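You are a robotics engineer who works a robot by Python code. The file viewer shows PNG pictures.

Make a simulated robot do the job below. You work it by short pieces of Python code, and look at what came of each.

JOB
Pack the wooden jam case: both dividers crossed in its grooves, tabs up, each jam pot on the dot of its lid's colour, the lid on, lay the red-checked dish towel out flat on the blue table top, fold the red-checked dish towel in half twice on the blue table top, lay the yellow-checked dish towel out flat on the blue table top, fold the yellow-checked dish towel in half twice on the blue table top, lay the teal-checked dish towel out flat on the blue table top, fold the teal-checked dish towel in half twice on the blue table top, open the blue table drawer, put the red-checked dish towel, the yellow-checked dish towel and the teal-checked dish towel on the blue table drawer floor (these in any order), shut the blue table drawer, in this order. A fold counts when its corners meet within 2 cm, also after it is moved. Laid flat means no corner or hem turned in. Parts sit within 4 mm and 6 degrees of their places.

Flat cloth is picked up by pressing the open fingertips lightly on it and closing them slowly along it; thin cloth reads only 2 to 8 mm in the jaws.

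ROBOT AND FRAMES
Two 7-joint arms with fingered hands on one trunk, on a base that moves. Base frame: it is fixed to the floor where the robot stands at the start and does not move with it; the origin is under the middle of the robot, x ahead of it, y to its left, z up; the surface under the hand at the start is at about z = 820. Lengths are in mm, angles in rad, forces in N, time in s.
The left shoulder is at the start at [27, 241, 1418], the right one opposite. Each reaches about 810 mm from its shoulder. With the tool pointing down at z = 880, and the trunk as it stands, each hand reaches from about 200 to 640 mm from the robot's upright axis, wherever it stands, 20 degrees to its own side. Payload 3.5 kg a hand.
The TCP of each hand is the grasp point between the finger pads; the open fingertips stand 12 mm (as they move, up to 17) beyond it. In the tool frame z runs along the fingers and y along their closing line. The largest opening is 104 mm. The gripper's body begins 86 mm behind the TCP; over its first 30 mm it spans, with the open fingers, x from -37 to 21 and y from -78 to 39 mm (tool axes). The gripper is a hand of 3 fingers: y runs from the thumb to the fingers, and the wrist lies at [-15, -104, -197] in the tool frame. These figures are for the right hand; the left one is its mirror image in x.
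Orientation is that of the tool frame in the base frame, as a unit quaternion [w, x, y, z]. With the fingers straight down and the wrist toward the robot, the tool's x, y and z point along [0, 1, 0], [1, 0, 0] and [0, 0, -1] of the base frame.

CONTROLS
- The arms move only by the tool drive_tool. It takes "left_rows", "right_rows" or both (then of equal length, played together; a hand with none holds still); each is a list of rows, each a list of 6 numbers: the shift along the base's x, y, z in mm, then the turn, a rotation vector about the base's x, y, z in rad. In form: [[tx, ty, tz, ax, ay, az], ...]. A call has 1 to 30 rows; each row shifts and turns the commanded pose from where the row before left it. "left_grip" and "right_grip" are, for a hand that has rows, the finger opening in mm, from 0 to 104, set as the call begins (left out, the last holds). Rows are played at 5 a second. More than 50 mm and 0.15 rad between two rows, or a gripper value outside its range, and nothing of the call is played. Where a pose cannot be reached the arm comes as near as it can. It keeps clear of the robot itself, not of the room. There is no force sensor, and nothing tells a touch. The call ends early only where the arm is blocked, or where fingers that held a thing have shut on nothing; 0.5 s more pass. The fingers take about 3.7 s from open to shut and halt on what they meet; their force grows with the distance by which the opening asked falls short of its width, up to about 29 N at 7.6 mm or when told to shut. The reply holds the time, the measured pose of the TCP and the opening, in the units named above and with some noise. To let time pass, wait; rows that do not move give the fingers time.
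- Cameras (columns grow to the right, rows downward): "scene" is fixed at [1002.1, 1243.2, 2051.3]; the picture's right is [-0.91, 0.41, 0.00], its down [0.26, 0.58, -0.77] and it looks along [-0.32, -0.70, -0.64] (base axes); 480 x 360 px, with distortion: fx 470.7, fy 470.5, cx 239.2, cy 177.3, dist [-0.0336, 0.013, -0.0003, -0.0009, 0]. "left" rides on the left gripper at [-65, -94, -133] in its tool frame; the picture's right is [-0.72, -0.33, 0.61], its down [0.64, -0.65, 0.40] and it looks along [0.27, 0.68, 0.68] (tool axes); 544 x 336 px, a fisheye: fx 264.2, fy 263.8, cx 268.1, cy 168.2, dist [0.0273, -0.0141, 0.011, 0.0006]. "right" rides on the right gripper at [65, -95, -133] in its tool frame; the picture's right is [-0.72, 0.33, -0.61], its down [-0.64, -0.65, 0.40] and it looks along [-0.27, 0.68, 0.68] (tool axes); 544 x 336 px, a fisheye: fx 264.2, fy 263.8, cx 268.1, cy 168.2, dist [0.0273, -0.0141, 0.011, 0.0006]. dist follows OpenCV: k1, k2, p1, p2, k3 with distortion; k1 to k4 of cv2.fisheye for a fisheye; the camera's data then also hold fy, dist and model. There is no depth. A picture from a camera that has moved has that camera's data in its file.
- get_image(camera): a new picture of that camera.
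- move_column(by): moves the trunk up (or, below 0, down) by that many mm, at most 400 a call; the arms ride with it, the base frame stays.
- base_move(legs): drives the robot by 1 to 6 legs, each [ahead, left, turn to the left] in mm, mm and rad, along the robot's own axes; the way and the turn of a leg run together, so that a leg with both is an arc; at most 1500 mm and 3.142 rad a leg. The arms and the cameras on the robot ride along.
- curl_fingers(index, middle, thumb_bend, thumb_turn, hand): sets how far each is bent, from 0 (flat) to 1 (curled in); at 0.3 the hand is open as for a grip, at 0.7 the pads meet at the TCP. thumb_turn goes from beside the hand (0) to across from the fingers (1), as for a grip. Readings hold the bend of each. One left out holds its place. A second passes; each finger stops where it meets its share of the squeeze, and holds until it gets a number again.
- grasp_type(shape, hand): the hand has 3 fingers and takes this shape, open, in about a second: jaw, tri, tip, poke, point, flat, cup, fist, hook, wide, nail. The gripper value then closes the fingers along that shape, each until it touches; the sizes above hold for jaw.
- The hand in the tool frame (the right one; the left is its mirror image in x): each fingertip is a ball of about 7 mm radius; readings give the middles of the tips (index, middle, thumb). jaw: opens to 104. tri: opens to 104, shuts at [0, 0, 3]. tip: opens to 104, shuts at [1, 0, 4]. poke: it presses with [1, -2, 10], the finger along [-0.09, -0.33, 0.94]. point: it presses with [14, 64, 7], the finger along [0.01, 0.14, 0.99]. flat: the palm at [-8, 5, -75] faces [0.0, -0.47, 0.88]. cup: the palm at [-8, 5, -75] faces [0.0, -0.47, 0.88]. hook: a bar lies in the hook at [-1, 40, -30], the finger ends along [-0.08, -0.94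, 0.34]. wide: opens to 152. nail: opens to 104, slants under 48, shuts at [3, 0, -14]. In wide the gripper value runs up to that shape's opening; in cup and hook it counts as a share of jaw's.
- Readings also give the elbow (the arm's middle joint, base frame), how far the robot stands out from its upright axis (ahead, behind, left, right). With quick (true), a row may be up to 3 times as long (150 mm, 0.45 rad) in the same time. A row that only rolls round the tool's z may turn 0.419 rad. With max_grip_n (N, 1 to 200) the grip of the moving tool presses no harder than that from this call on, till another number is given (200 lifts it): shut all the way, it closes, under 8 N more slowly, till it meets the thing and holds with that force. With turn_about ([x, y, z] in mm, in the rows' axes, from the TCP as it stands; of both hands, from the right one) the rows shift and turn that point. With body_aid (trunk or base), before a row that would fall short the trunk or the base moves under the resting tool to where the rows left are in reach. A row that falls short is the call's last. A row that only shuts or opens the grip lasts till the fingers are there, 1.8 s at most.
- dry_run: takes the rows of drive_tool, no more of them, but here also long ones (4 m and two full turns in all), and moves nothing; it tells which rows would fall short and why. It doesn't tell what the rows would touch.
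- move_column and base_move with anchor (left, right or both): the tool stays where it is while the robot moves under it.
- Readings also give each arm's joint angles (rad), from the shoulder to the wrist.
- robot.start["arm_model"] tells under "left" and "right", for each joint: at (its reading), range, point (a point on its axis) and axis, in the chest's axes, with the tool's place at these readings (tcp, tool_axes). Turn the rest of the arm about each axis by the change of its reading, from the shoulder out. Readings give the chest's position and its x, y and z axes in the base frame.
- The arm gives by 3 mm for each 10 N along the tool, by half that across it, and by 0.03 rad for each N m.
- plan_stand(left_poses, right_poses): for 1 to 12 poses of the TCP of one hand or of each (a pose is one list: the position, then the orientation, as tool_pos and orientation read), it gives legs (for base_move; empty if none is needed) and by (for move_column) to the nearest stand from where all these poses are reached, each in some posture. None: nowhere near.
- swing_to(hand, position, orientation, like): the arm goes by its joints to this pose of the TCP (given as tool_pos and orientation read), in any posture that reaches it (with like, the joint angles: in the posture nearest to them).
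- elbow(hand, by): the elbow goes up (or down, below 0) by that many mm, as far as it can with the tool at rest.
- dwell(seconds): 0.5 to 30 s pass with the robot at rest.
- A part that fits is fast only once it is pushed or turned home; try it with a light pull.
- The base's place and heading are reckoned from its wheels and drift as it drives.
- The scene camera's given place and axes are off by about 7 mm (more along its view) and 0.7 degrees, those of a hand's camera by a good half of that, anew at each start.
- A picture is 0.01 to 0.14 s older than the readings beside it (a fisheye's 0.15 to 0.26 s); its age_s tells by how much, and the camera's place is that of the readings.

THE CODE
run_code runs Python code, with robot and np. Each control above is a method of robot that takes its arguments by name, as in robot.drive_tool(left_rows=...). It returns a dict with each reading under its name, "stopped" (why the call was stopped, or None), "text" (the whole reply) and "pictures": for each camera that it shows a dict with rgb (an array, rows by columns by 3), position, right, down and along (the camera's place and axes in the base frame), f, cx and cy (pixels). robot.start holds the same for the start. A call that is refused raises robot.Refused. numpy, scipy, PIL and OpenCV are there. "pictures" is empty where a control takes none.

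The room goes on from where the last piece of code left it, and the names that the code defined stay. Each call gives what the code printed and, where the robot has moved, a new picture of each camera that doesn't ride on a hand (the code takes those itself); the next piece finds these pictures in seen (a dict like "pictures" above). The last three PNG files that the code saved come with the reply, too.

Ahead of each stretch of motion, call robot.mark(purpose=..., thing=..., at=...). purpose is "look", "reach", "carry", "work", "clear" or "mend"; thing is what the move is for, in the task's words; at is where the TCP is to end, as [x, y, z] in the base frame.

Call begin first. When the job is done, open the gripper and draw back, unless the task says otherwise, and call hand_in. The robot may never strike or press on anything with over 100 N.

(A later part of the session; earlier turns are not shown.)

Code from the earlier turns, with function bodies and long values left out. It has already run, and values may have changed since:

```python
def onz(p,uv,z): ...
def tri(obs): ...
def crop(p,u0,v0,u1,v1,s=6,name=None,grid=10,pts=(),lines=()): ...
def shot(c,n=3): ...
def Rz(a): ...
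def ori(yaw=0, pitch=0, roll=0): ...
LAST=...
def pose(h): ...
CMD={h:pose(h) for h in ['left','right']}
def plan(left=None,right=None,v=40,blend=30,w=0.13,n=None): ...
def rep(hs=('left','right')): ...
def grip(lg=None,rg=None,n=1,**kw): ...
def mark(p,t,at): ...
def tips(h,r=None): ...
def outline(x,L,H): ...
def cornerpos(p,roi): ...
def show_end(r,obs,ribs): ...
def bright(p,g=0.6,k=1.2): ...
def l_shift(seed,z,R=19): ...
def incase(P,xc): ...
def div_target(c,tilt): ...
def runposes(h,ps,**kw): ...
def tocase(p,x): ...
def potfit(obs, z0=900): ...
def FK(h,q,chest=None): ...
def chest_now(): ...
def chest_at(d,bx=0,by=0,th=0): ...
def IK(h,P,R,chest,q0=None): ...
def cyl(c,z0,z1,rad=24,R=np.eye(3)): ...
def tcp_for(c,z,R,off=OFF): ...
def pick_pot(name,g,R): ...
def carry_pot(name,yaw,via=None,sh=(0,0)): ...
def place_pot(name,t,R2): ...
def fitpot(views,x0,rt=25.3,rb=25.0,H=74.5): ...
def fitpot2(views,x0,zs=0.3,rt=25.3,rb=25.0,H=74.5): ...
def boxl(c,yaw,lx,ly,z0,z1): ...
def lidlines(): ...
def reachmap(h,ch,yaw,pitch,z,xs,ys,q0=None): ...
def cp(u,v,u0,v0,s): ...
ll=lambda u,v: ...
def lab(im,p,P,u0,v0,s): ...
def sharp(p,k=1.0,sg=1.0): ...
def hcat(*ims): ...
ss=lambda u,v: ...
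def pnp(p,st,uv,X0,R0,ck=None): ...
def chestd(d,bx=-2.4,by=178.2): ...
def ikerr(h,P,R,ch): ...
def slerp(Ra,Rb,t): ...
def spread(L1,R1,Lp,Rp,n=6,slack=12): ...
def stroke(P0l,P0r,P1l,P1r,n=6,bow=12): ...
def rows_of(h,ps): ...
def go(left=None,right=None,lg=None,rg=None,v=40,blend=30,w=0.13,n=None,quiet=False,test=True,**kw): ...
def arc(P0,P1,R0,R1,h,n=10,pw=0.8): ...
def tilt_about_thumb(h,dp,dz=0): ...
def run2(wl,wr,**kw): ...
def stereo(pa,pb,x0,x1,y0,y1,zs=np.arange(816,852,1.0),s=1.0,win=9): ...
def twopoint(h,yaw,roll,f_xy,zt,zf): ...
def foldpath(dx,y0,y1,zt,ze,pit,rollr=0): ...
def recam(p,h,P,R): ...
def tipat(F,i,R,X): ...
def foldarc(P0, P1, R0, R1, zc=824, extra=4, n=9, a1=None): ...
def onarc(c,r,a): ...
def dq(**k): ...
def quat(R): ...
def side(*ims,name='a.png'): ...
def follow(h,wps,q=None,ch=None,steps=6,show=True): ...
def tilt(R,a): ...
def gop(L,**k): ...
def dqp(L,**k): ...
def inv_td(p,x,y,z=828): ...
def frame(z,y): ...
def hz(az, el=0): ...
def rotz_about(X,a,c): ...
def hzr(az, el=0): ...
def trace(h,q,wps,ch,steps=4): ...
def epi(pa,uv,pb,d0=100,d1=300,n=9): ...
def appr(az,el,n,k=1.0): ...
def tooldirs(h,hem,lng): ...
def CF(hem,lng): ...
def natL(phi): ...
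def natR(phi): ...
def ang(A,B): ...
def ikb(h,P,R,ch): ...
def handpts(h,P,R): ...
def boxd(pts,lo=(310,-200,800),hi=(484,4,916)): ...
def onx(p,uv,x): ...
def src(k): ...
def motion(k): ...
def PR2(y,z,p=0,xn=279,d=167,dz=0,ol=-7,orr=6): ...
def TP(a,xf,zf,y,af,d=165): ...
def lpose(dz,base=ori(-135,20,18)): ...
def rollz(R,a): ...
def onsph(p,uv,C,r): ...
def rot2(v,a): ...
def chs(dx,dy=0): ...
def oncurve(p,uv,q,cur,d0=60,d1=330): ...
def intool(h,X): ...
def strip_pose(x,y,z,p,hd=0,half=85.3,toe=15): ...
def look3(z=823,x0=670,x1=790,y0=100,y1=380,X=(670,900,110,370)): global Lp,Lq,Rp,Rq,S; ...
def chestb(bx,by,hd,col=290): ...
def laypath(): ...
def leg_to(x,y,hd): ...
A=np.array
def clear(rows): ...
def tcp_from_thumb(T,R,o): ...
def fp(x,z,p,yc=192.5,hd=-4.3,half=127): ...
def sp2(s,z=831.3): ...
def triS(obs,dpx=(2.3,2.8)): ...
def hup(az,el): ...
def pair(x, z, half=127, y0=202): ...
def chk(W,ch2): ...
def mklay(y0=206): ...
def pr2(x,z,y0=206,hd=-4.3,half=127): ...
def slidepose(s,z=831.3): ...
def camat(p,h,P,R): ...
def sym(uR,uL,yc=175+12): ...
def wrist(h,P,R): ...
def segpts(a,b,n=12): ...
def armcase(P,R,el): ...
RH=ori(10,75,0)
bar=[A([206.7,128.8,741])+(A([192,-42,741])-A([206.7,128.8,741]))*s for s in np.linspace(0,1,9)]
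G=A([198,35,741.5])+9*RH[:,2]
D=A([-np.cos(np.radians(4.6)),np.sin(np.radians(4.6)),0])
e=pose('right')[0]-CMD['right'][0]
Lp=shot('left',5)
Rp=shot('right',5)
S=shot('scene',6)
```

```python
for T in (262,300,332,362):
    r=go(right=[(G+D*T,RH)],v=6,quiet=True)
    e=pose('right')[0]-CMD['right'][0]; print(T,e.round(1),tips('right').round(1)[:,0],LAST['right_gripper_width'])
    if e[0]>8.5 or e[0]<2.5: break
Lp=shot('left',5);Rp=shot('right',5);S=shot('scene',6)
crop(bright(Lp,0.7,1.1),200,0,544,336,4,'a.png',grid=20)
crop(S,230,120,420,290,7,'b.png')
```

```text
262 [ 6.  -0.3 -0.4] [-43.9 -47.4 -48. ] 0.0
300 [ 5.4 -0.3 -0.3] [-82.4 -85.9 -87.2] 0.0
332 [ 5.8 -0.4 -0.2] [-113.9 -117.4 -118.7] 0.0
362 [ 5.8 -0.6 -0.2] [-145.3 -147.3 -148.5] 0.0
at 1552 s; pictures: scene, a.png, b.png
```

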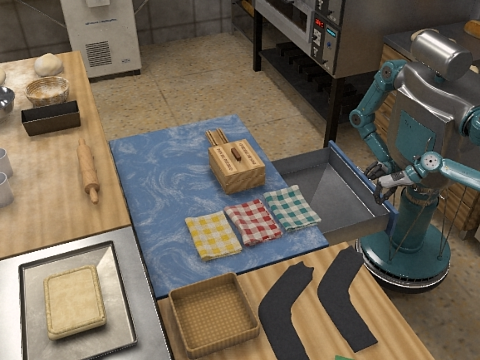

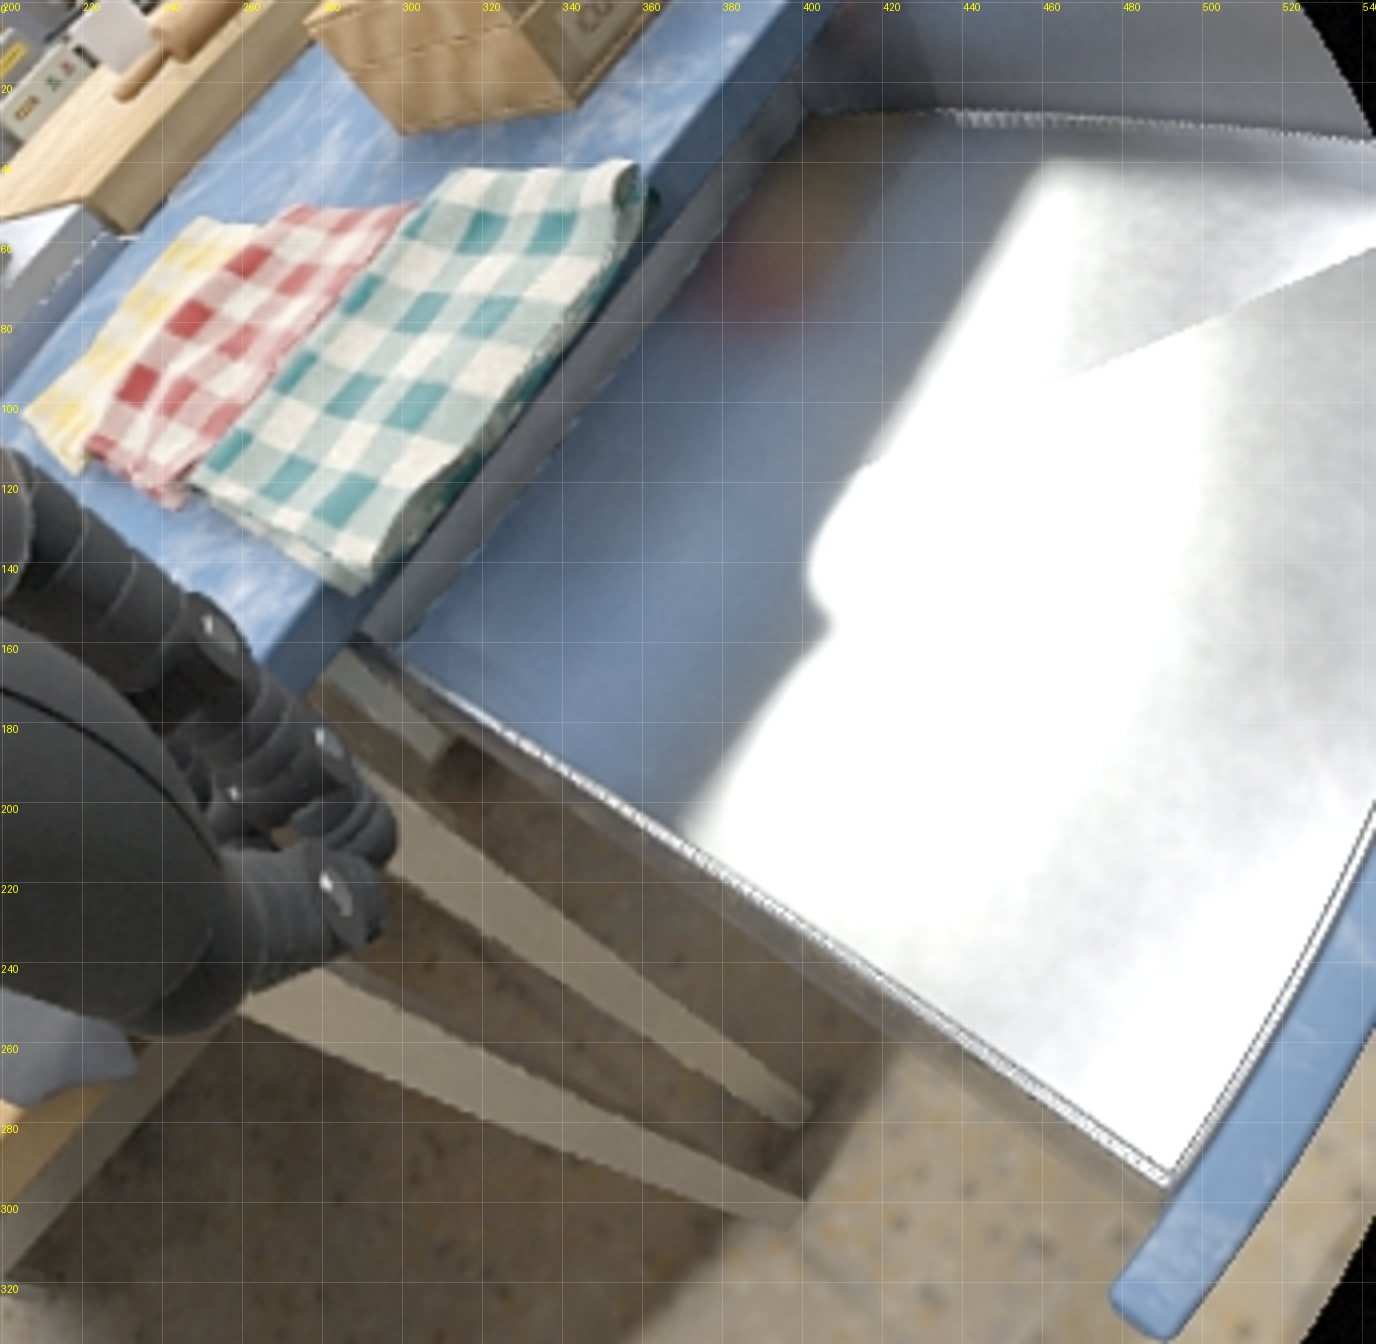

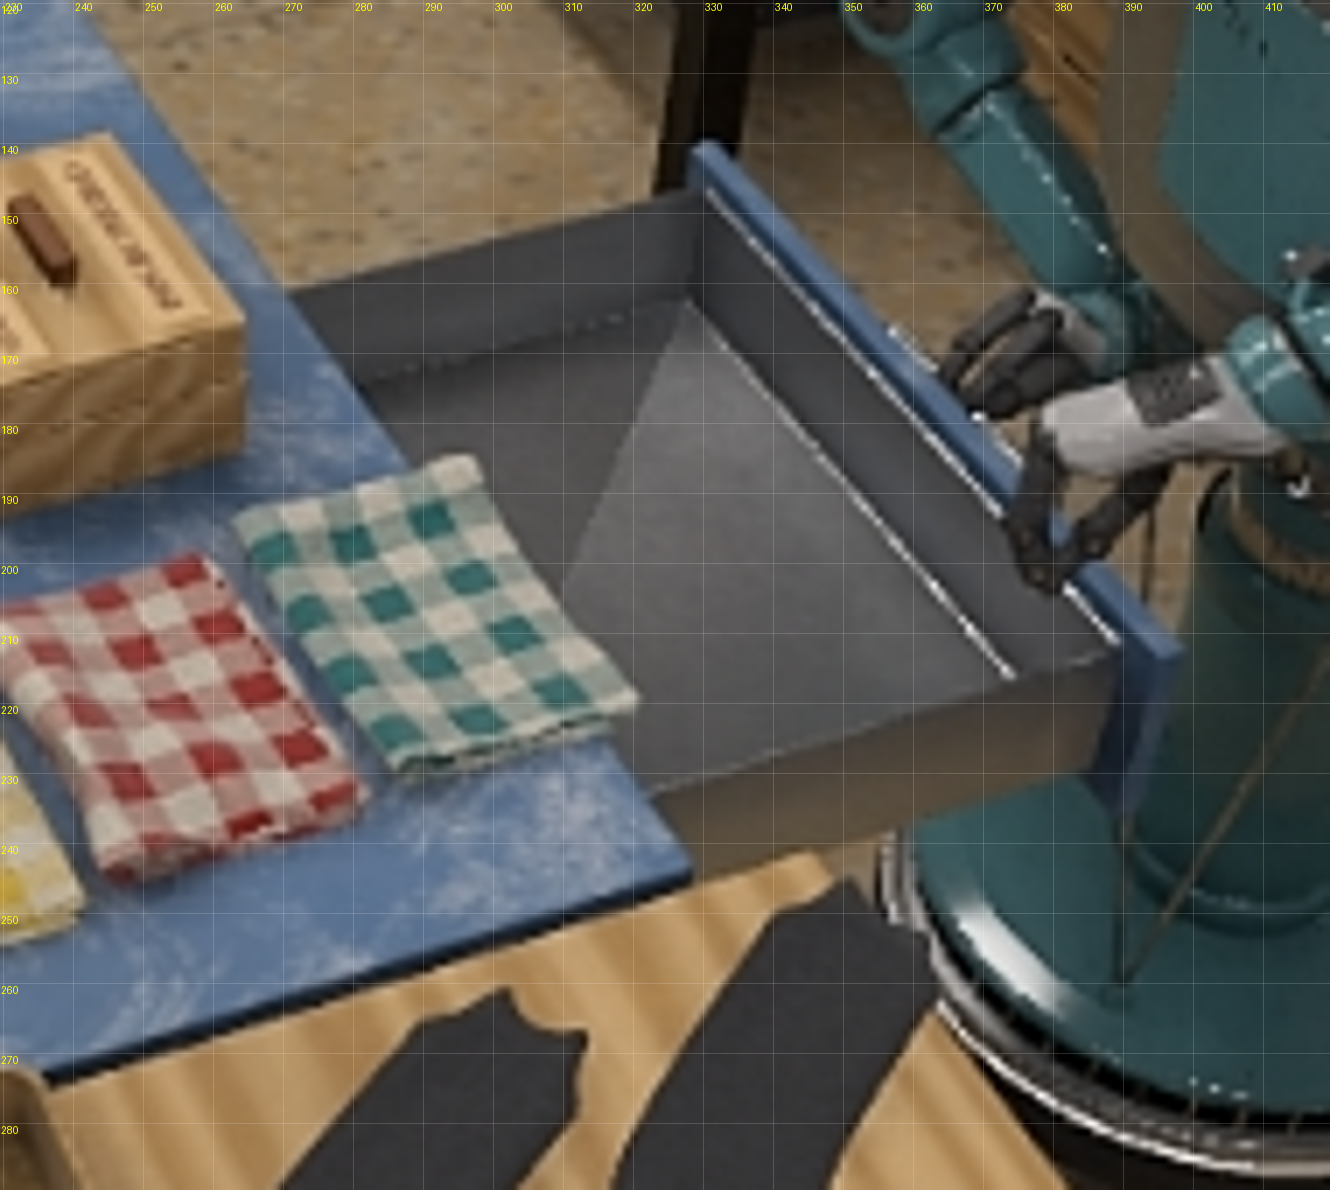

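```python
# scene offset to the present hand frame, from the teal tip and the drawer front
print('teal tip scene',onz(S,(320.5,219.3),822.4).round(1),'hand (217.8,257.7)')
for z in (778,782,786): print('panel outer TL',z,onz(Lp,(492,334.5),z).round(1),onz(S,(398.3,212.2),z).round(1),' inner',onz(Lp,(477,323),z).round(1),onz(S,(394.5,213.3),z).round(1),' TR',onz(S,(331.5,139.7),z).round(1))
for z in (755,760,765,770,775): print('box top FL',z,onz(Lp,(492,296),z).round(1),onz(S,(389,211.5),z).round(1),'left wall',onz(Lp,(310,170),z).round(1),onz(S,(322.5,232.7),z).round(1),'FR',onz(S,(330,146.3),z).round(1),onz(S,(271.5,161),z).round(1))
for z in (660,665,670,675,680): print('floor',z,'FR',onz(S,(328,162.5),z).round(1),'R',onz(S,(285,173.3),z).round(1),'front line',onz(S,(374.5,216),z).round(1),'Lcam R',onz(Lp,(440,27.5),z).round(1),onz(Lp,(540,35),z).round(1),'back',onz(Lp,(405,27.5),z).round(1),onz(Lp,(302,161),z).round(1))
```

```text
teal tip scene [222.1 269.6 822.4] hand (217.8,257.7)
panel outer TL 778 [-100.7  325.6  778. ] [-103.4  327.9  778. ]  inner [-84.1 324.5 778. ] [-85.9 326.6 778. ]  TR [-133.  -190.8  778. ]
panel outer TL 782 [-100.5  325.7  782. ] [-100.   330.8  782. ]  inner [-84.2 324.6 782. ] [-82.5 329.5 782. ]  TR [-129.4 -186.2  782. ]
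panel outer TL 786 [-100.4  325.7  786. ] [-96.5 333.8 786. ]  inner [-84.3 324.7 786. ] [-79.1 332.4 786. ]  TR [-125.9 -181.7  786. ]
box top FL 755 [-81.9 296.9 755. ] [-92.1 292.5 755. ] left wall [226.7 270.4 755. ] [210.5 279.6 755. ] FR [-117.7 -174.9  755. ] [ 182.8 -189.7  755. ]
box top FL 760 [-82.  297.5 760. ] [-87.9 296.2 760. ] left wall [221.  271.4 760. ] [213.6 283.4 760. ] FR [-113.4 -169.4  760. ] [ 186.  -184.2  760. ]
box top FL 765 [-82.1 298.1 765. ] [-83.7 299.9 765. ] left wall [215.3 272.5 765. ] [216.6 287.1 765. ] FR [-109.1 -163.9  765. ] [ 189.1 -178.6  765. ]
box top FL 770 [-82.3 298.6 770. ] [-79.5 303.6 770. ] left wall [209.6 273.6 770. ] [219.7 290.9 770. ] FR [-104.8 -158.4  770. ] [ 192.3 -173.1  770. ]
box top FL 775 [-82.4 299.2 775. ] [-75.3 307.3 775. ] left wall [203.9 274.6 775. ] [222.7 294.6 775. ] FR [-100.5 -152.9  775. ] [ 195.4 -167.5  775. ]
floor 660 FR [-118.7 -172.4  660. ] R [ 108.6 -186.8  660. ] front line [-98.9 218.2 660. ] Lcam R [ 221.4 -214.7  660. ] [ -22.7 -196.1  660. ] back [ 331.4 -223.1  660. ] [375.7 239.6 660. ]
floor 665 FR [-114.7 -167.3  665. ] R [ 111.8 -181.6  665. ] front line [-94.9 221.9 665. ] Lcam R [ 217.2 -207.4  665. ] [ -23.6 -189.1  665. ] back [ 325.8 -215.7  665. ] [369.5 240.8 665. ]
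floor 670 FR [-110.7 -162.2  670. ] R [ 115.  -176.5  670. ] front line [-91.  225.7 670. ] Lcam R [ 213.1 -200.1  670. ] [ -24.5 -182.   670. ] back [ 320.1 -208.3  670. ] [363.2 242.  670. ]
floor 675 FR [-106.7 -157.   675. ] R [ 118.2 -171.3  675. ] front line [-87.  229.4 675. ] Lcam R [ 208.9 -192.8  675. ] [ -25.4 -175.   675. ] back [ 314.4 -200.9  675. ] [357.  243.2 675. ]
floor 680 FR [-102.6 -151.9  680. ] R [ 121.4 -166.1  680. ] front line [-83.1 233.1 680. ] Lcam R [ 204.7 -185.5  680. ] [ -26.3 -167.9  680. ] back [ 308.8 -193.4  680. ] [350.7 244.4 680. ]
at 1552 s; pictures: none, as the robot has not moved
```

```python
E=G+D*381
W=[(E,RH),(E+D*-4-30*RH[:,2],RH),(E+A([-28,-10,75]),ori(20,62,0)),(A([-130,30,880.]),ori(26,50,0)),(A([20,60,870.]),ori(20,50,0)),(A([140,70,850.]),ori(18,50,0))]
print(dq(right=W,v=30)); follow('right',W)
# hand vs drawer front/handle clearance
def front_d(P,R,T=375):
    pts=np.r_[handpts('right',P,R),[A(P)+R@A([0,-30,10]),A(P)+R@A([0,30,10])]]
    q=(pts-A([198,35,0])-D*T)@Rz(-4.6)   # drawer axes: x in, y left; bar at 0
    return round(boxd(q,lo=(-6,-85,735),hi=(36,100,747))),round(boxd(q,lo=(35,-250,653),hi=(53,265,783)))
for a,b in zip(W[1:-1],W[2:]):
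    print([front_d(a[0]*(1-s)+b[0]*s,slerp(a[1],b[1],s)) for s in np.linspace(0,1,6)])
```

```text
right hand would fall short: row 1, 2, 3 (row 1: the arm would meet the robot's body; short by 11.0 mm and 0.0 rad; another posture of the arm reaches the last pose; with body_aid the robot looks for 
   [-173.21   67.07  739.17] [ 0.3   0.46 -1.81  1.56 -1.91 -1.78  2.01] 0.0 [-336. -214.  844.]
   [-197.76   61.71  746.94] [ 0.26  0.48 -1.84  1.59 -1.96 -1.81  1.97] 0.0 [-347. -220.  846.]
   [-201.21   57.07  814.17] [ 0.35  0.76 -1.93  2.17 -1.84 -1.52  1.75] 0.0 [-332. -293.  889.]
   [-130.   30.  880.] [ 0.52  1.03 -1.76  2.48 -1.52 -1.2   1.75] 26.9 [-307. -350.  954.]
   [ 20.  60. 870.] [ 0.67  0.79 -1.33  2.33 -0.84 -1.05  1.47] 21.8 [-246. -301.  922.]
   [140.  70. 850.] [ 0.85  0.62 -1.25  1.91 -0.72 -0.85  1.55] 0.0 [-192. -259.  923.]
[(15, 40), (16, 40), (18, 42), (22, 48), (31, 56), (43, 62)]
[(43, 62), (50, 53), (63, 46), (76, 47), (90, 55), (104, 68)]
[(104, 68), (106, 67), (117, 77), (123, 87), (120, 85), (117, 84)]
[(117, 84), (113, 77), (110, 73), (112, 73), (119, 80), (124, 84)]
at 1552 s; pictures: scene
```

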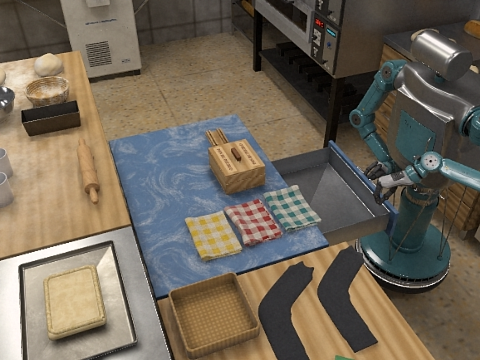

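```python
rep()
for yaw in (22,28,34):
    R1=ori(yaw,75,0); R2=ori(yaw+12,72,0)
    W=[(E,R1),(E+D*-5-32*R2[:,2],R2),(E+A([-22,-50,70]),ori(yaw+16,60,0)),(A([-120,-10,850.]),ori(42,50,0)),(A([30,30,865.]),ori(28,50,0)),(A([140,70,850.]),ori(18,50,0))]
    print(yaw,dq(right=W,v=25))
follow('right',W)
```

```text
left [ 36.  341.1 919.6] [-22.   10.2  -0.1] w 0.0 err [ 0.3  0.1 -0.6] [0.1 0.1 0. ] q [1.51, 1.23, -1.41, 2.38, 0.81, -1.02, 0.96] elb [-226.0, 650.0, 1098.0]
right [-148.5   64.9  739. ] [ 9.1 75.1  0.8] w 0.0 err [ 5.8 -0.6 -0.2] [ 0.2 -0.  -0.1] q [0.34, 0.47, -1.79, 1.56, -1.87, -1.74, 2.04] elb [-324.0, -216.0, 846.0]
22 right hand would fall short: row 2, 3 (row 2: the arm would meet the robot's body; short by 11.0 mm and 0.122 rad; another posture of the arm reaches the last pose; with body_aid the robot looks for a
28 every row is in reach
34 every row is in reach
   [-173.21   67.07  739.17] [ 0.5   0.65 -1.97  1.64 -2.01 -1.55  2.28] 0.0 [-293. -267.  878.]
   [-189.37   44.77  749.06] [ 0.62  0.81 -2.07  1.75 -2.1  -1.43  2.41] 0.0 [-278. -308.  915.]
   [-195.21   17.07  809.17] [ 0.79  1.16 -2.14  2.2  -2.06 -1.1   2.36] 0.0 [-293. -373. 1000.]
   [-120.  -10.  850.] [ 0.97  1.37 -2.02  2.45 -1.63 -0.83  2.23] 0.0 [-307. -396. 1055.]
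   [ 30.  30. 865.] [ 1.16  0.99 -1.8   2.29 -0.91 -0.98  1.89] 0.0 [-207. -343. 1011.]
   [140.  70. 850.] [ 1.21  0.64 -1.7   1.91 -0.69 -1.05  1.85] 0.0 [-141. -266.  985.]
at 1552 s; pictures: scene
```

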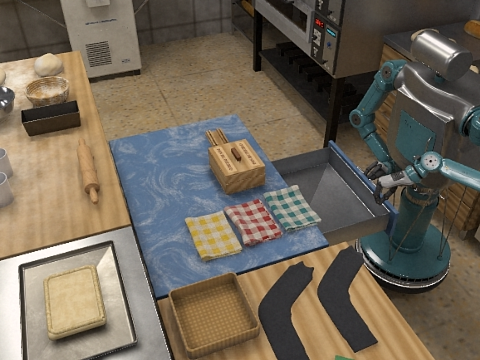

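```python
R1=ori(29,75,0)
r=go(right=[(E,R1)],v=4,w=0.06)
print(tips('right').round(1))
Lp=shot('left',5);S=shot('scene',6)
print('panel outer TL scene',)
crop(S,300,130,420,250,9,'b.png')
crop(bright(Lp,0.7,1.1),400,160,544,336,5,'a.png',grid=10)
```

```text
t 1553.8 rows 7 stopped None
right [-153.4   67.2  738.4] [27.6 75.1 -0.1] w 0.0 err [19.8  0.1 -0.8] [ 0.  -0.1 -1.5] q [0.46, 0.61, -1.9, 1.62, -1.96, -1.58, 2.22] elb [-298.0, -256.0, 870.0]
[[-149.9   75.4  744. ]
 [-149.3   58.2  735.7]
 [-153.4   69.   732.3]]
panel outer TL scene
at 1554 s; pictures: scene, b.png, a.png
```

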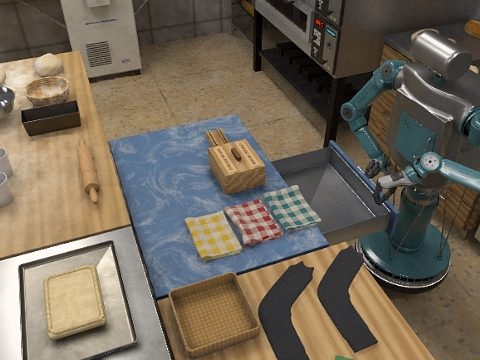

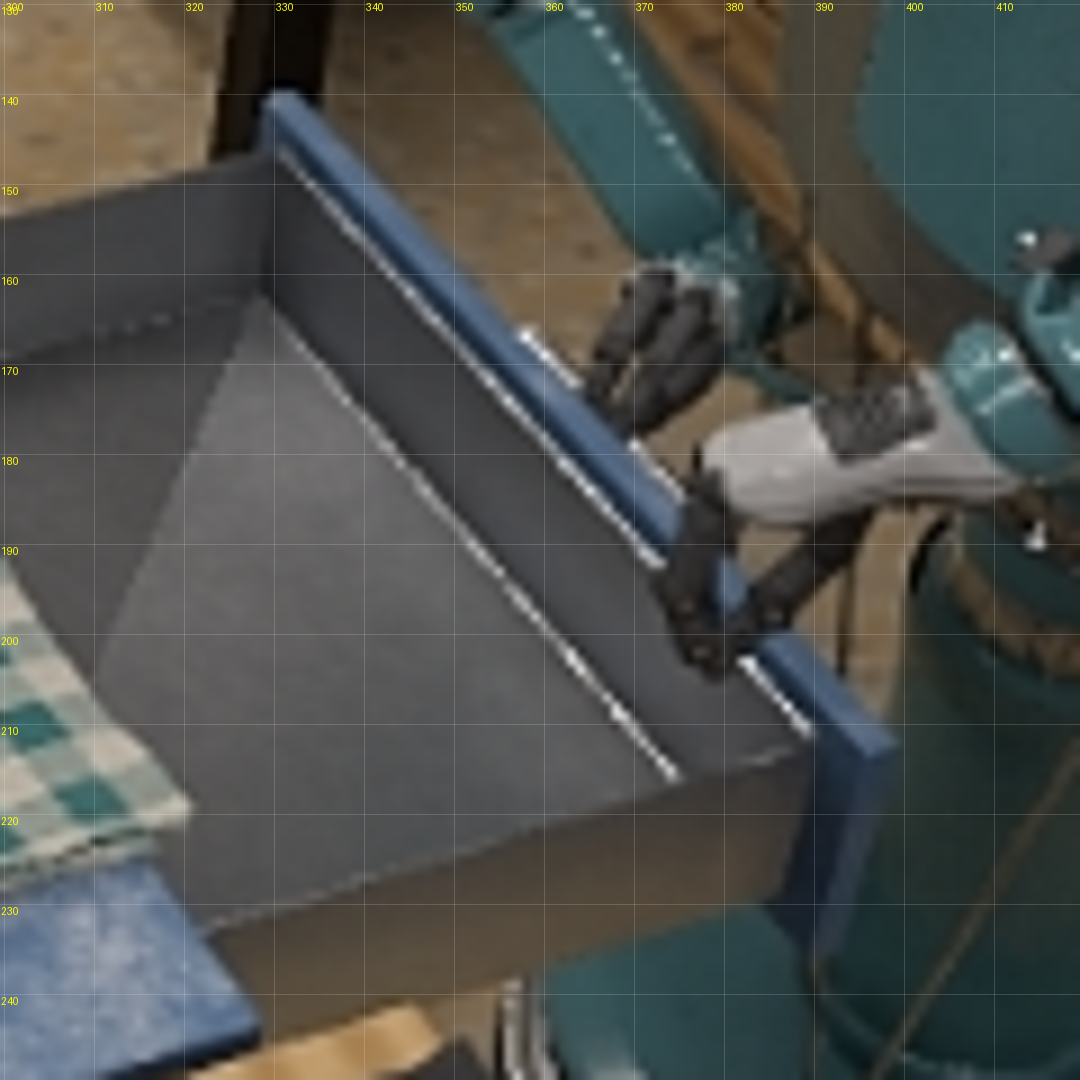

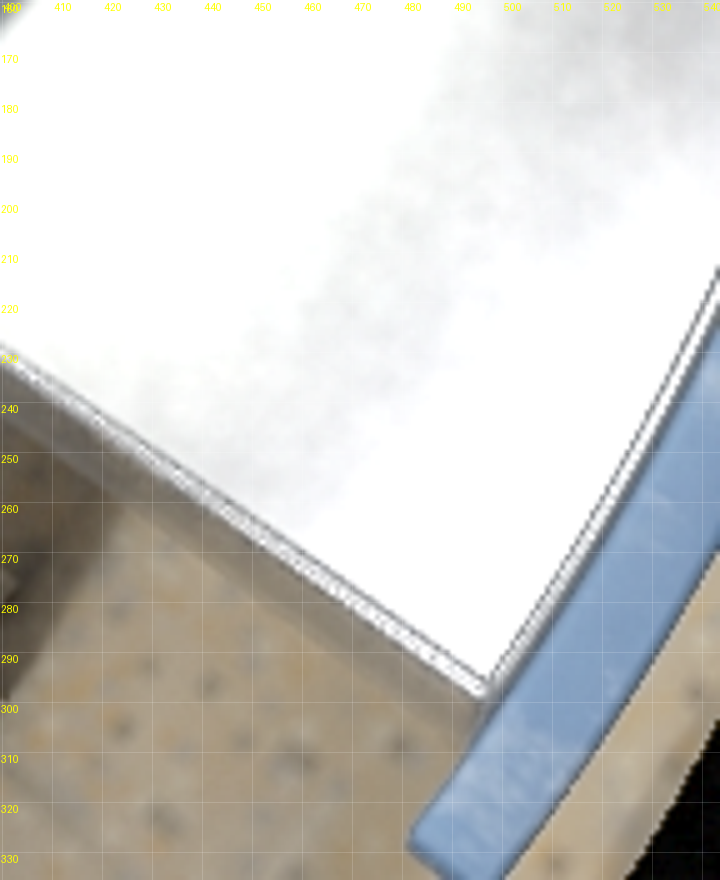

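```python
E=A([-152.5,66.5,739.]); R1=ori(28,75,0)
mark('clear','blue table drawer',[140,70,850])
r=go(right=[(E,R1)],v=10)
grip(rg=42,n=1)
rep(['right']); print(tips('right').round(1))
R2=ori(36,73,0)
W=[(E+D*-2-34*R2[:,2],R2),(E+A([-28,-42,72]),ori(42,60,0)),(A([-115,0,850.]),ori(40,50,0)),(A([20,40,868.]),ori(28,48,0)),(A([130,70,865.]),ori(18,45,0))]
Lw=[(A([45,335,918.]),ori(-21,14,0)),(A([70,320,910.]),ori(-20,22,0)),(A([100,300,895.]),ori(-18,32,0)),(A([125,285,880.]),ori(-16,40,0)),(A([145,275,865.]),ori(-14,45,0))]
print(dq(left=Lw,right=W,v=28))
rows,end=plan(Lw,W,28,10,0.13,None); print(clear(rows))
for a,b in zip([(E,R1)]+W[:2],W[:3]):
    print([front_d(a[0]*(1-s)+b[0]*s,slerp(a[1],b[1],s),360) for s in np.linspace(0,1,6)])
follow('left',Lw);follow('right',W)
```

```text
t 1554.7 rows 4 stopped None
right [-150.9   67.4  738.4] [27.  74.8  1.1] w 0.0 err [ 1.6  0.9 -0.6] [0.2 0.3 0. ] q [0.47, 0.61, -1.9, 1.62, -1.95, -1.57, 2.24] elb [-297.0, -257.0, 871.0]
t 1556.4 stopped None [('right', 40.9, [-151.9, 67.0, 738.3])]
right [-151.9   67.   738.3] [28.6 74.8 -0.3] w 40.9 err [ 0.6  0.5 -0.7] [-0.2  0.1  0.3] q [0.47, 0.62, -1.9, 1.63, -1.95, -1.56, 2.24] elb [-296.0, -258.0, 871.0]
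[[-144.9   78.   765. ]
 [-136.6   63.   764. ]
 [-156.3   65.   710. ]]
every row is in reach
([464, 475, 474, 474, 454, 430, 407, 381, 355, 329, 303, 277, 252, 226, 202, 181, 173], [348, 347, 327, 311, 292, 275, 261, 243, 226, 211, 200, 193, 190, 178, 151, 130, 122])
[(6, 12), (8, 17), (6, 22), (4, 26), (2, 31), (1, 35)]
[(1, 35), (2, 35), (11, 35), (14, 38), (24, 44), (36, 47)]
[(36, 47), (41, 39), (49, 33), (57, 28), (65, 30), (74, 38)]
   [ 45. 335. 918.] [ 1.47  1.22 -1.41  2.39  0.68 -0.99  1.03] 0.0 [-223.  648. 1091.]
   [ 70. 320. 910.] [ 1.36  1.16 -1.41  2.35  0.39 -0.94  1.18] 0.0 [-214.  640. 1073.]
   [100. 300. 895.] [ 1.2   1.06 -1.39  2.27 -0.   -0.92  1.37] 0.0 [-202.  624. 1038.]
   [125. 285. 880.] [ 1.08  0.95 -1.37  2.15 -0.32 -0.91  1.51] 0.0 [-194.  604. 1004.]
   [145. 275. 865.] [ 1.01  0.86 -1.36  2.03 -0.52 -0.91  1.61] 0.0 [-188.  584.  979.]
   [-176.81   47.23  748.94] [ 0.52  0.75 -1.98  1.73 -2.03 -1.5   2.3 ] 0.0 [-294. -293.  897.]
   [-180.5   24.5  811. ] [ 0.67  1.1  -2.04  2.23 -1.92 -1.16  2.19] 0.0 [-298. -363.  978.]
   [-115.    0.  850.] [ 0.88  1.31 -1.93  2.46 -1.54 -0.85  2.12] 0.0 [-302. -391. 1040.]
   [ 20.  40. 868.] [ 1.11  0.97 -1.74  2.33 -0.82 -0.99  1.78] 0.0 [-209. -339. 1003.]
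   [130.  70. 865.] [ 1.23  0.67 -1.64  2.01 -0.5  -1.06  1.69] 0.0 [-142. -273.  994.]
at 1556 s; pictures: scene
```

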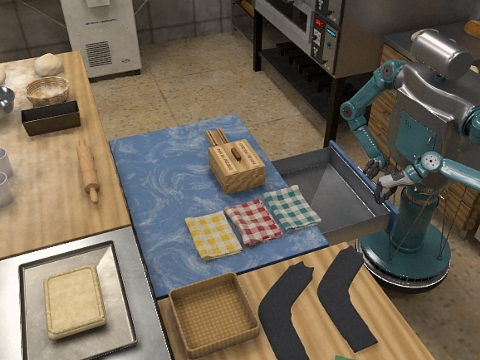

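```python
W[0]=(E+D*-1-37*R2[:,2]+[0,0,-4],R2)
print(dq(left=Lw,right=W,v=28))
mark('reach','teal-checked dish towel',[130,70,865])
go(left=Lw,right=W,v=28,blend=10,lg=48,rg=48)
Lp=shot('left',6);Rp=shot('right',6);S=shot('scene',6)
crop(bright(Lp,0.7,1.05),220,40,544,336,5,'a.png',grid=10)
crop(bright(Rp,0.7,1.05),0,40,324,336,5,'b.png',grid=10)
```

```text
every row is in reach
t 1560.5 rows 18 stopped None
left [144.6 275.1 865.1] [-14.2  44.7  -0. ] w 48.3 err [-0.4  0.1  0.1] [ 0.1  0.3 -0.2] q [1.02, 0.86, -1.37, 2.04, -0.5, -0.92, 1.61] elb [-187.0, 585.0, 981.0]
right [130.9  70.6 865.2] [18.2 45.  -0. ] w 46.2 err [0.9 0.6 0.2] [-0.  -0.1  0.1] q [1.23, 0.67, -1.63, 2.0, -0.49, -1.05, 1.68] elb [-142.0, -273.0, 993.0]
at 1560 s; pictures: scene, a.png, b.png
```

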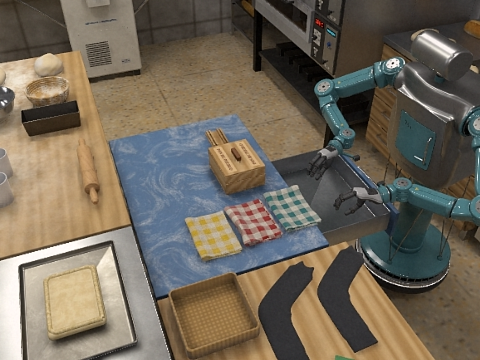

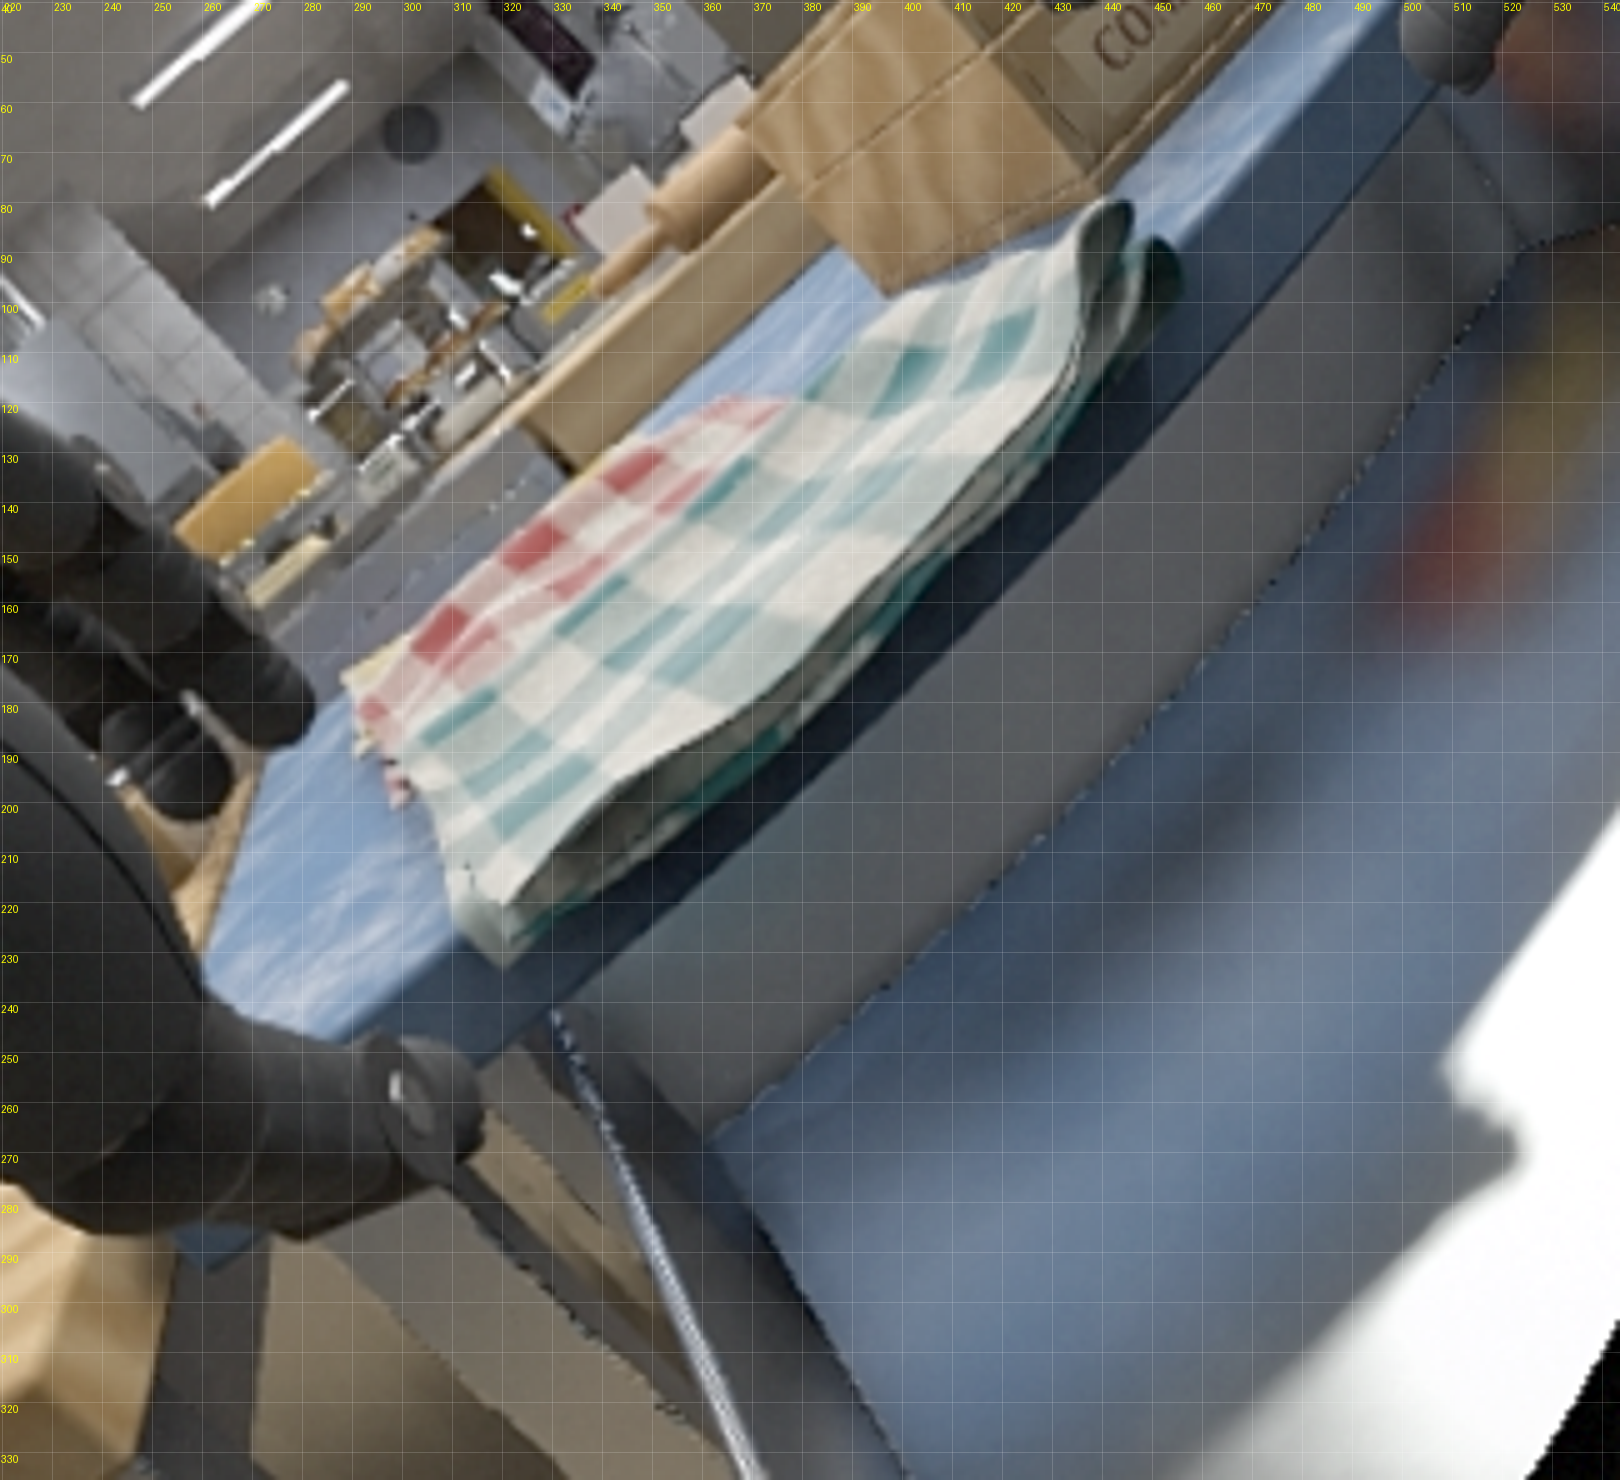

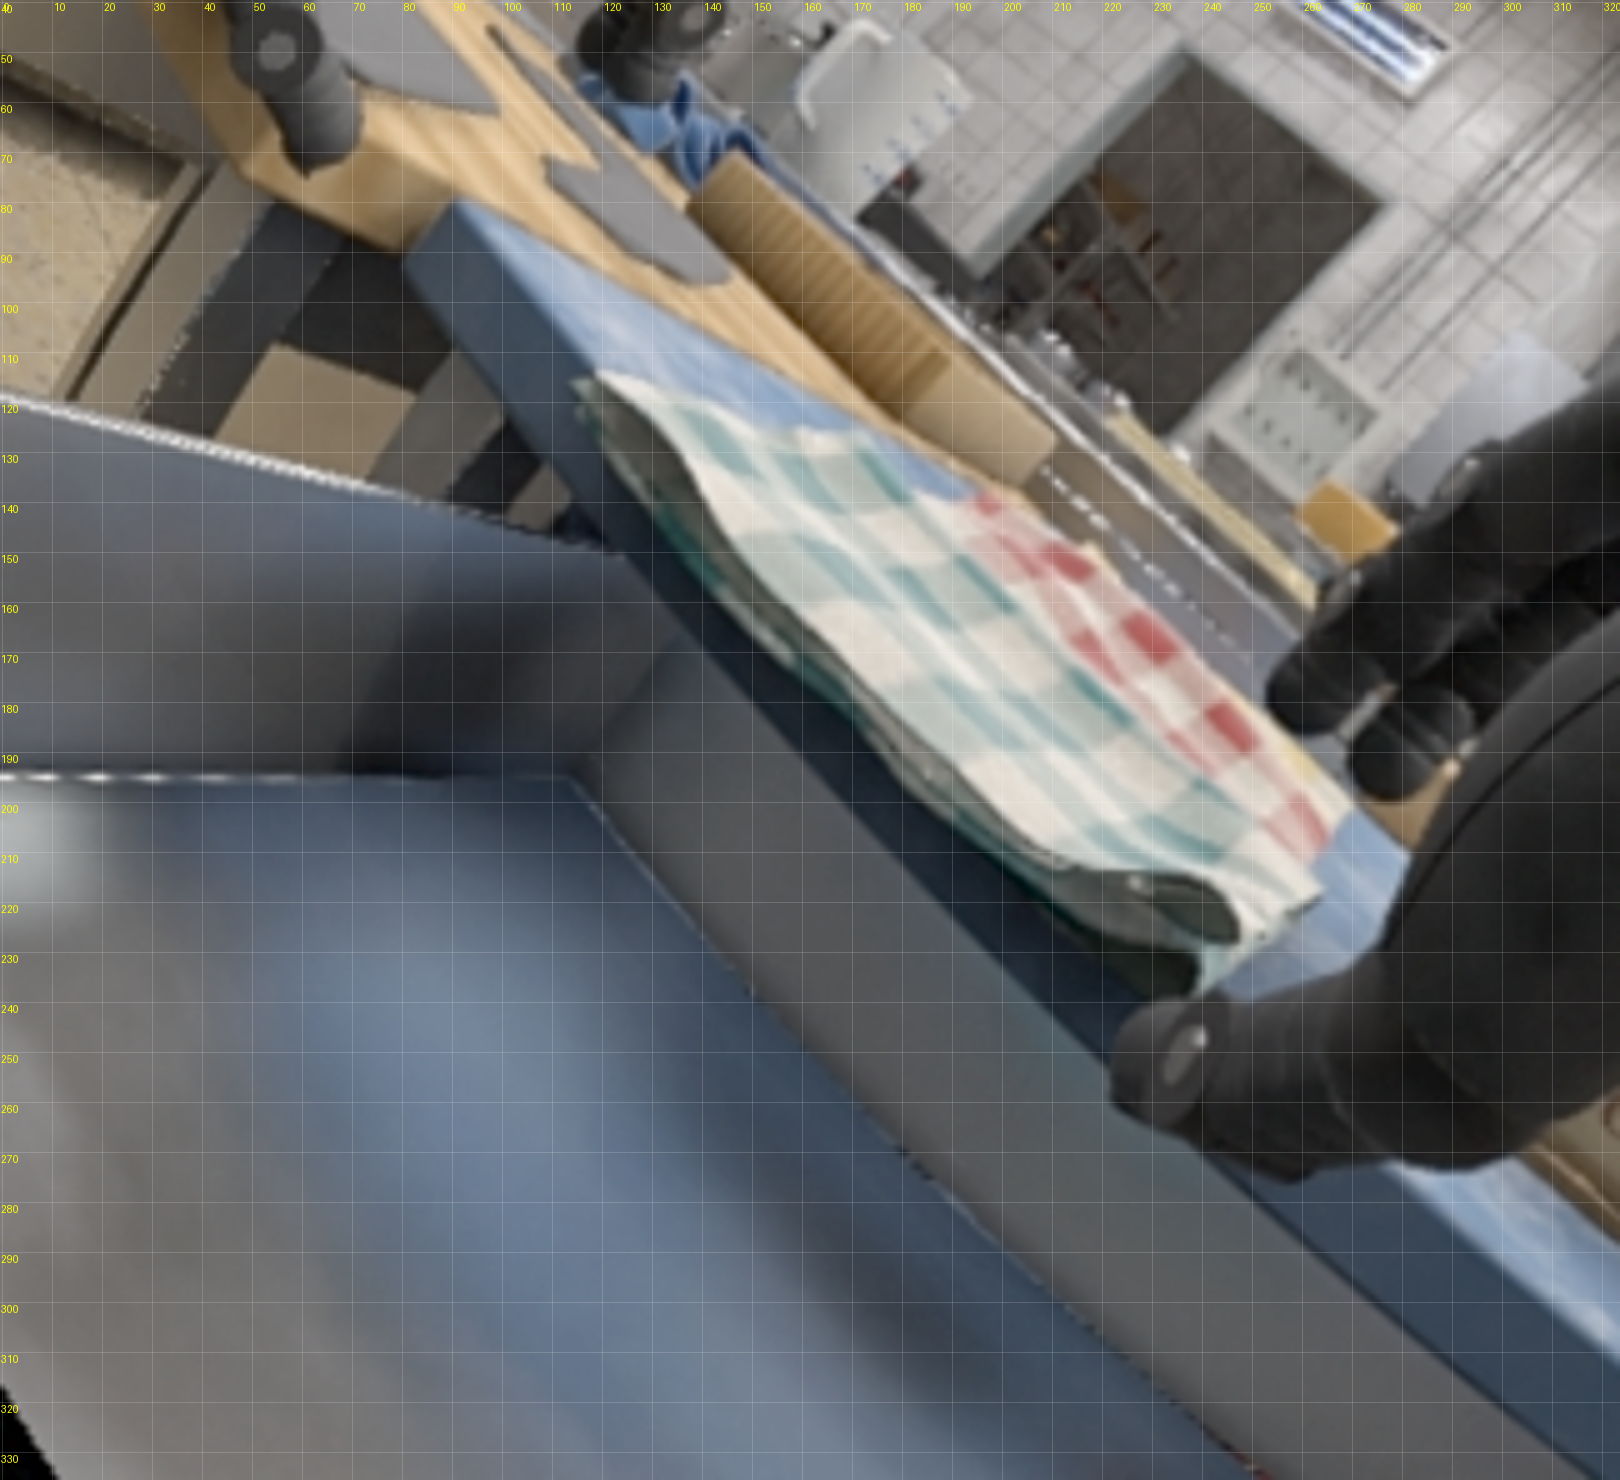

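```python
for nm,ul,ur in (('top tip',(319.5,220.5),(118.5,113.7)),('3rd tip',(320.5,226.5),(113.5,116)),('bottom tip',(321,233.5),(115,123)),('bottom mid',(372,194),(143.5,159.5)),('bot mid2',(409,152),(184,197)),
                 ('R upper loop end',(445.5,81),(247,227)),('R lower loop top',(452,87.5),(238.5,231)),
                 ('floor back L',(361,267.5),(113.5,195))):
    X,e=tri([(Lp,ul),(Rp,ur)]); print(nm,X.round(1),np.round(e,1).ravel())
print('face',[onz(Lp,u,817.8).round(1) for u in ((311,227),(287,247),(457,87),(485,58))],[onz(Rp,u,817.8).round(1) for u in ((118,113),(92,80),(280,273),(320,308))])
print('face low',[onz(Lp,u,792).round(1) for u in ((331,241),(400,180),(470,102))],[onz(Rp,u,792).round(1) for u in ((124,150),(180,210),(260,287))])
for z in (670,674,678): print(z,'back R',onz(Lp,(524,89),z).round(1),'left floor',onz(Lp,(400,333),z).round(1),onz(Rp,(5,195),z).round(1),onz(Rp,(60,195),z).round(1))
for z in (763,767,771): print(z,'left top',onz(Lp,(369,333),z).round(1),onz(Lp,(342,270),z).round(1),onz(Rp,(3,119.5),z).round(1),onz(Rp,(70,137),z).round(1))
```

```text
top tip [219.8 258.4 823.9] [ 0.1  0.2  0.1 -0.1]
3rd tip [219.1 261.4 818.4] [ 0.6  0.7  0.5 -0.5]
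bottom tip [237.9 266.2 807.5] [-0.1 -0.1 -0.1  0. ]
bottom mid [233.5 201.  803.7] [-0.5 -0.6 -0.5  0.5]
bot mid2 [241.4 136.8 804.6] [-0.5 -0.6 -0.6  0.5]
R upper loop end [208.2  63.7 837.1] [-0.1 -0.1 -0.1  0.1]
R lower loop top [201.7  67.4 829.6] [-0.4 -0.4 -0.4  0.4]
floor back L [358.1 260.1 678.3] [-0. -0. -0.  0.]
face [array([244.2, 269.5, 817.8]), array([246.1, 302.4, 817.8]), array([225.7,  40. , 817.8]), array([213. , -18.7, 817.8])] [array([243. , 275.5, 817.8]), array([255.6, 359.9, 817.8]), array([230.7,   1.5, 817.8]), array([221.7, -58.7, 817.8])]
face low [array([242.9, 263.9, 792. ]), array([233. , 168.1, 792. ]), array([229.4,  33.2, 792. ])] [array([240.8, 233. , 792. ]), array([238.1, 129.8, 792. ]), array([226.3,   7.3, 792. ])]
670 back R [ 336.2 -218.2  670. ] left floor [199.4 273.8 670. ] [150.3 285.5 670. ] [243.4 278.6 670. ]
674 back R [ 329.9 -209.7  674. ] left floor [195.4 273.5 674. ] [146.8 281.8 674. ] [238.2 275.  674. ]
678 back R [ 323.5 -201.3  678. ] left floor [191.5 273.2 678. ] [143.2 278.1 678. ] [233.  271.4 678. ]
763 left top [128.  283.5 763. ] [232.  275.2 763. ] [107.5 293.2 763. ] [203.3 285.6 763. ]
767 left top [123.4 282.7 767. ] [224.3 274.7 767. ] [102.7 286.6 767. ] [195.6 279.2 767. ]
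771 left top [118.9 281.9 771. ] [216.6 274.1 771. ] [ 98.  279.9 771. ] [187.9 272.8 771. ]
at 1560 s; pictures: none, as the robot has not moved
```

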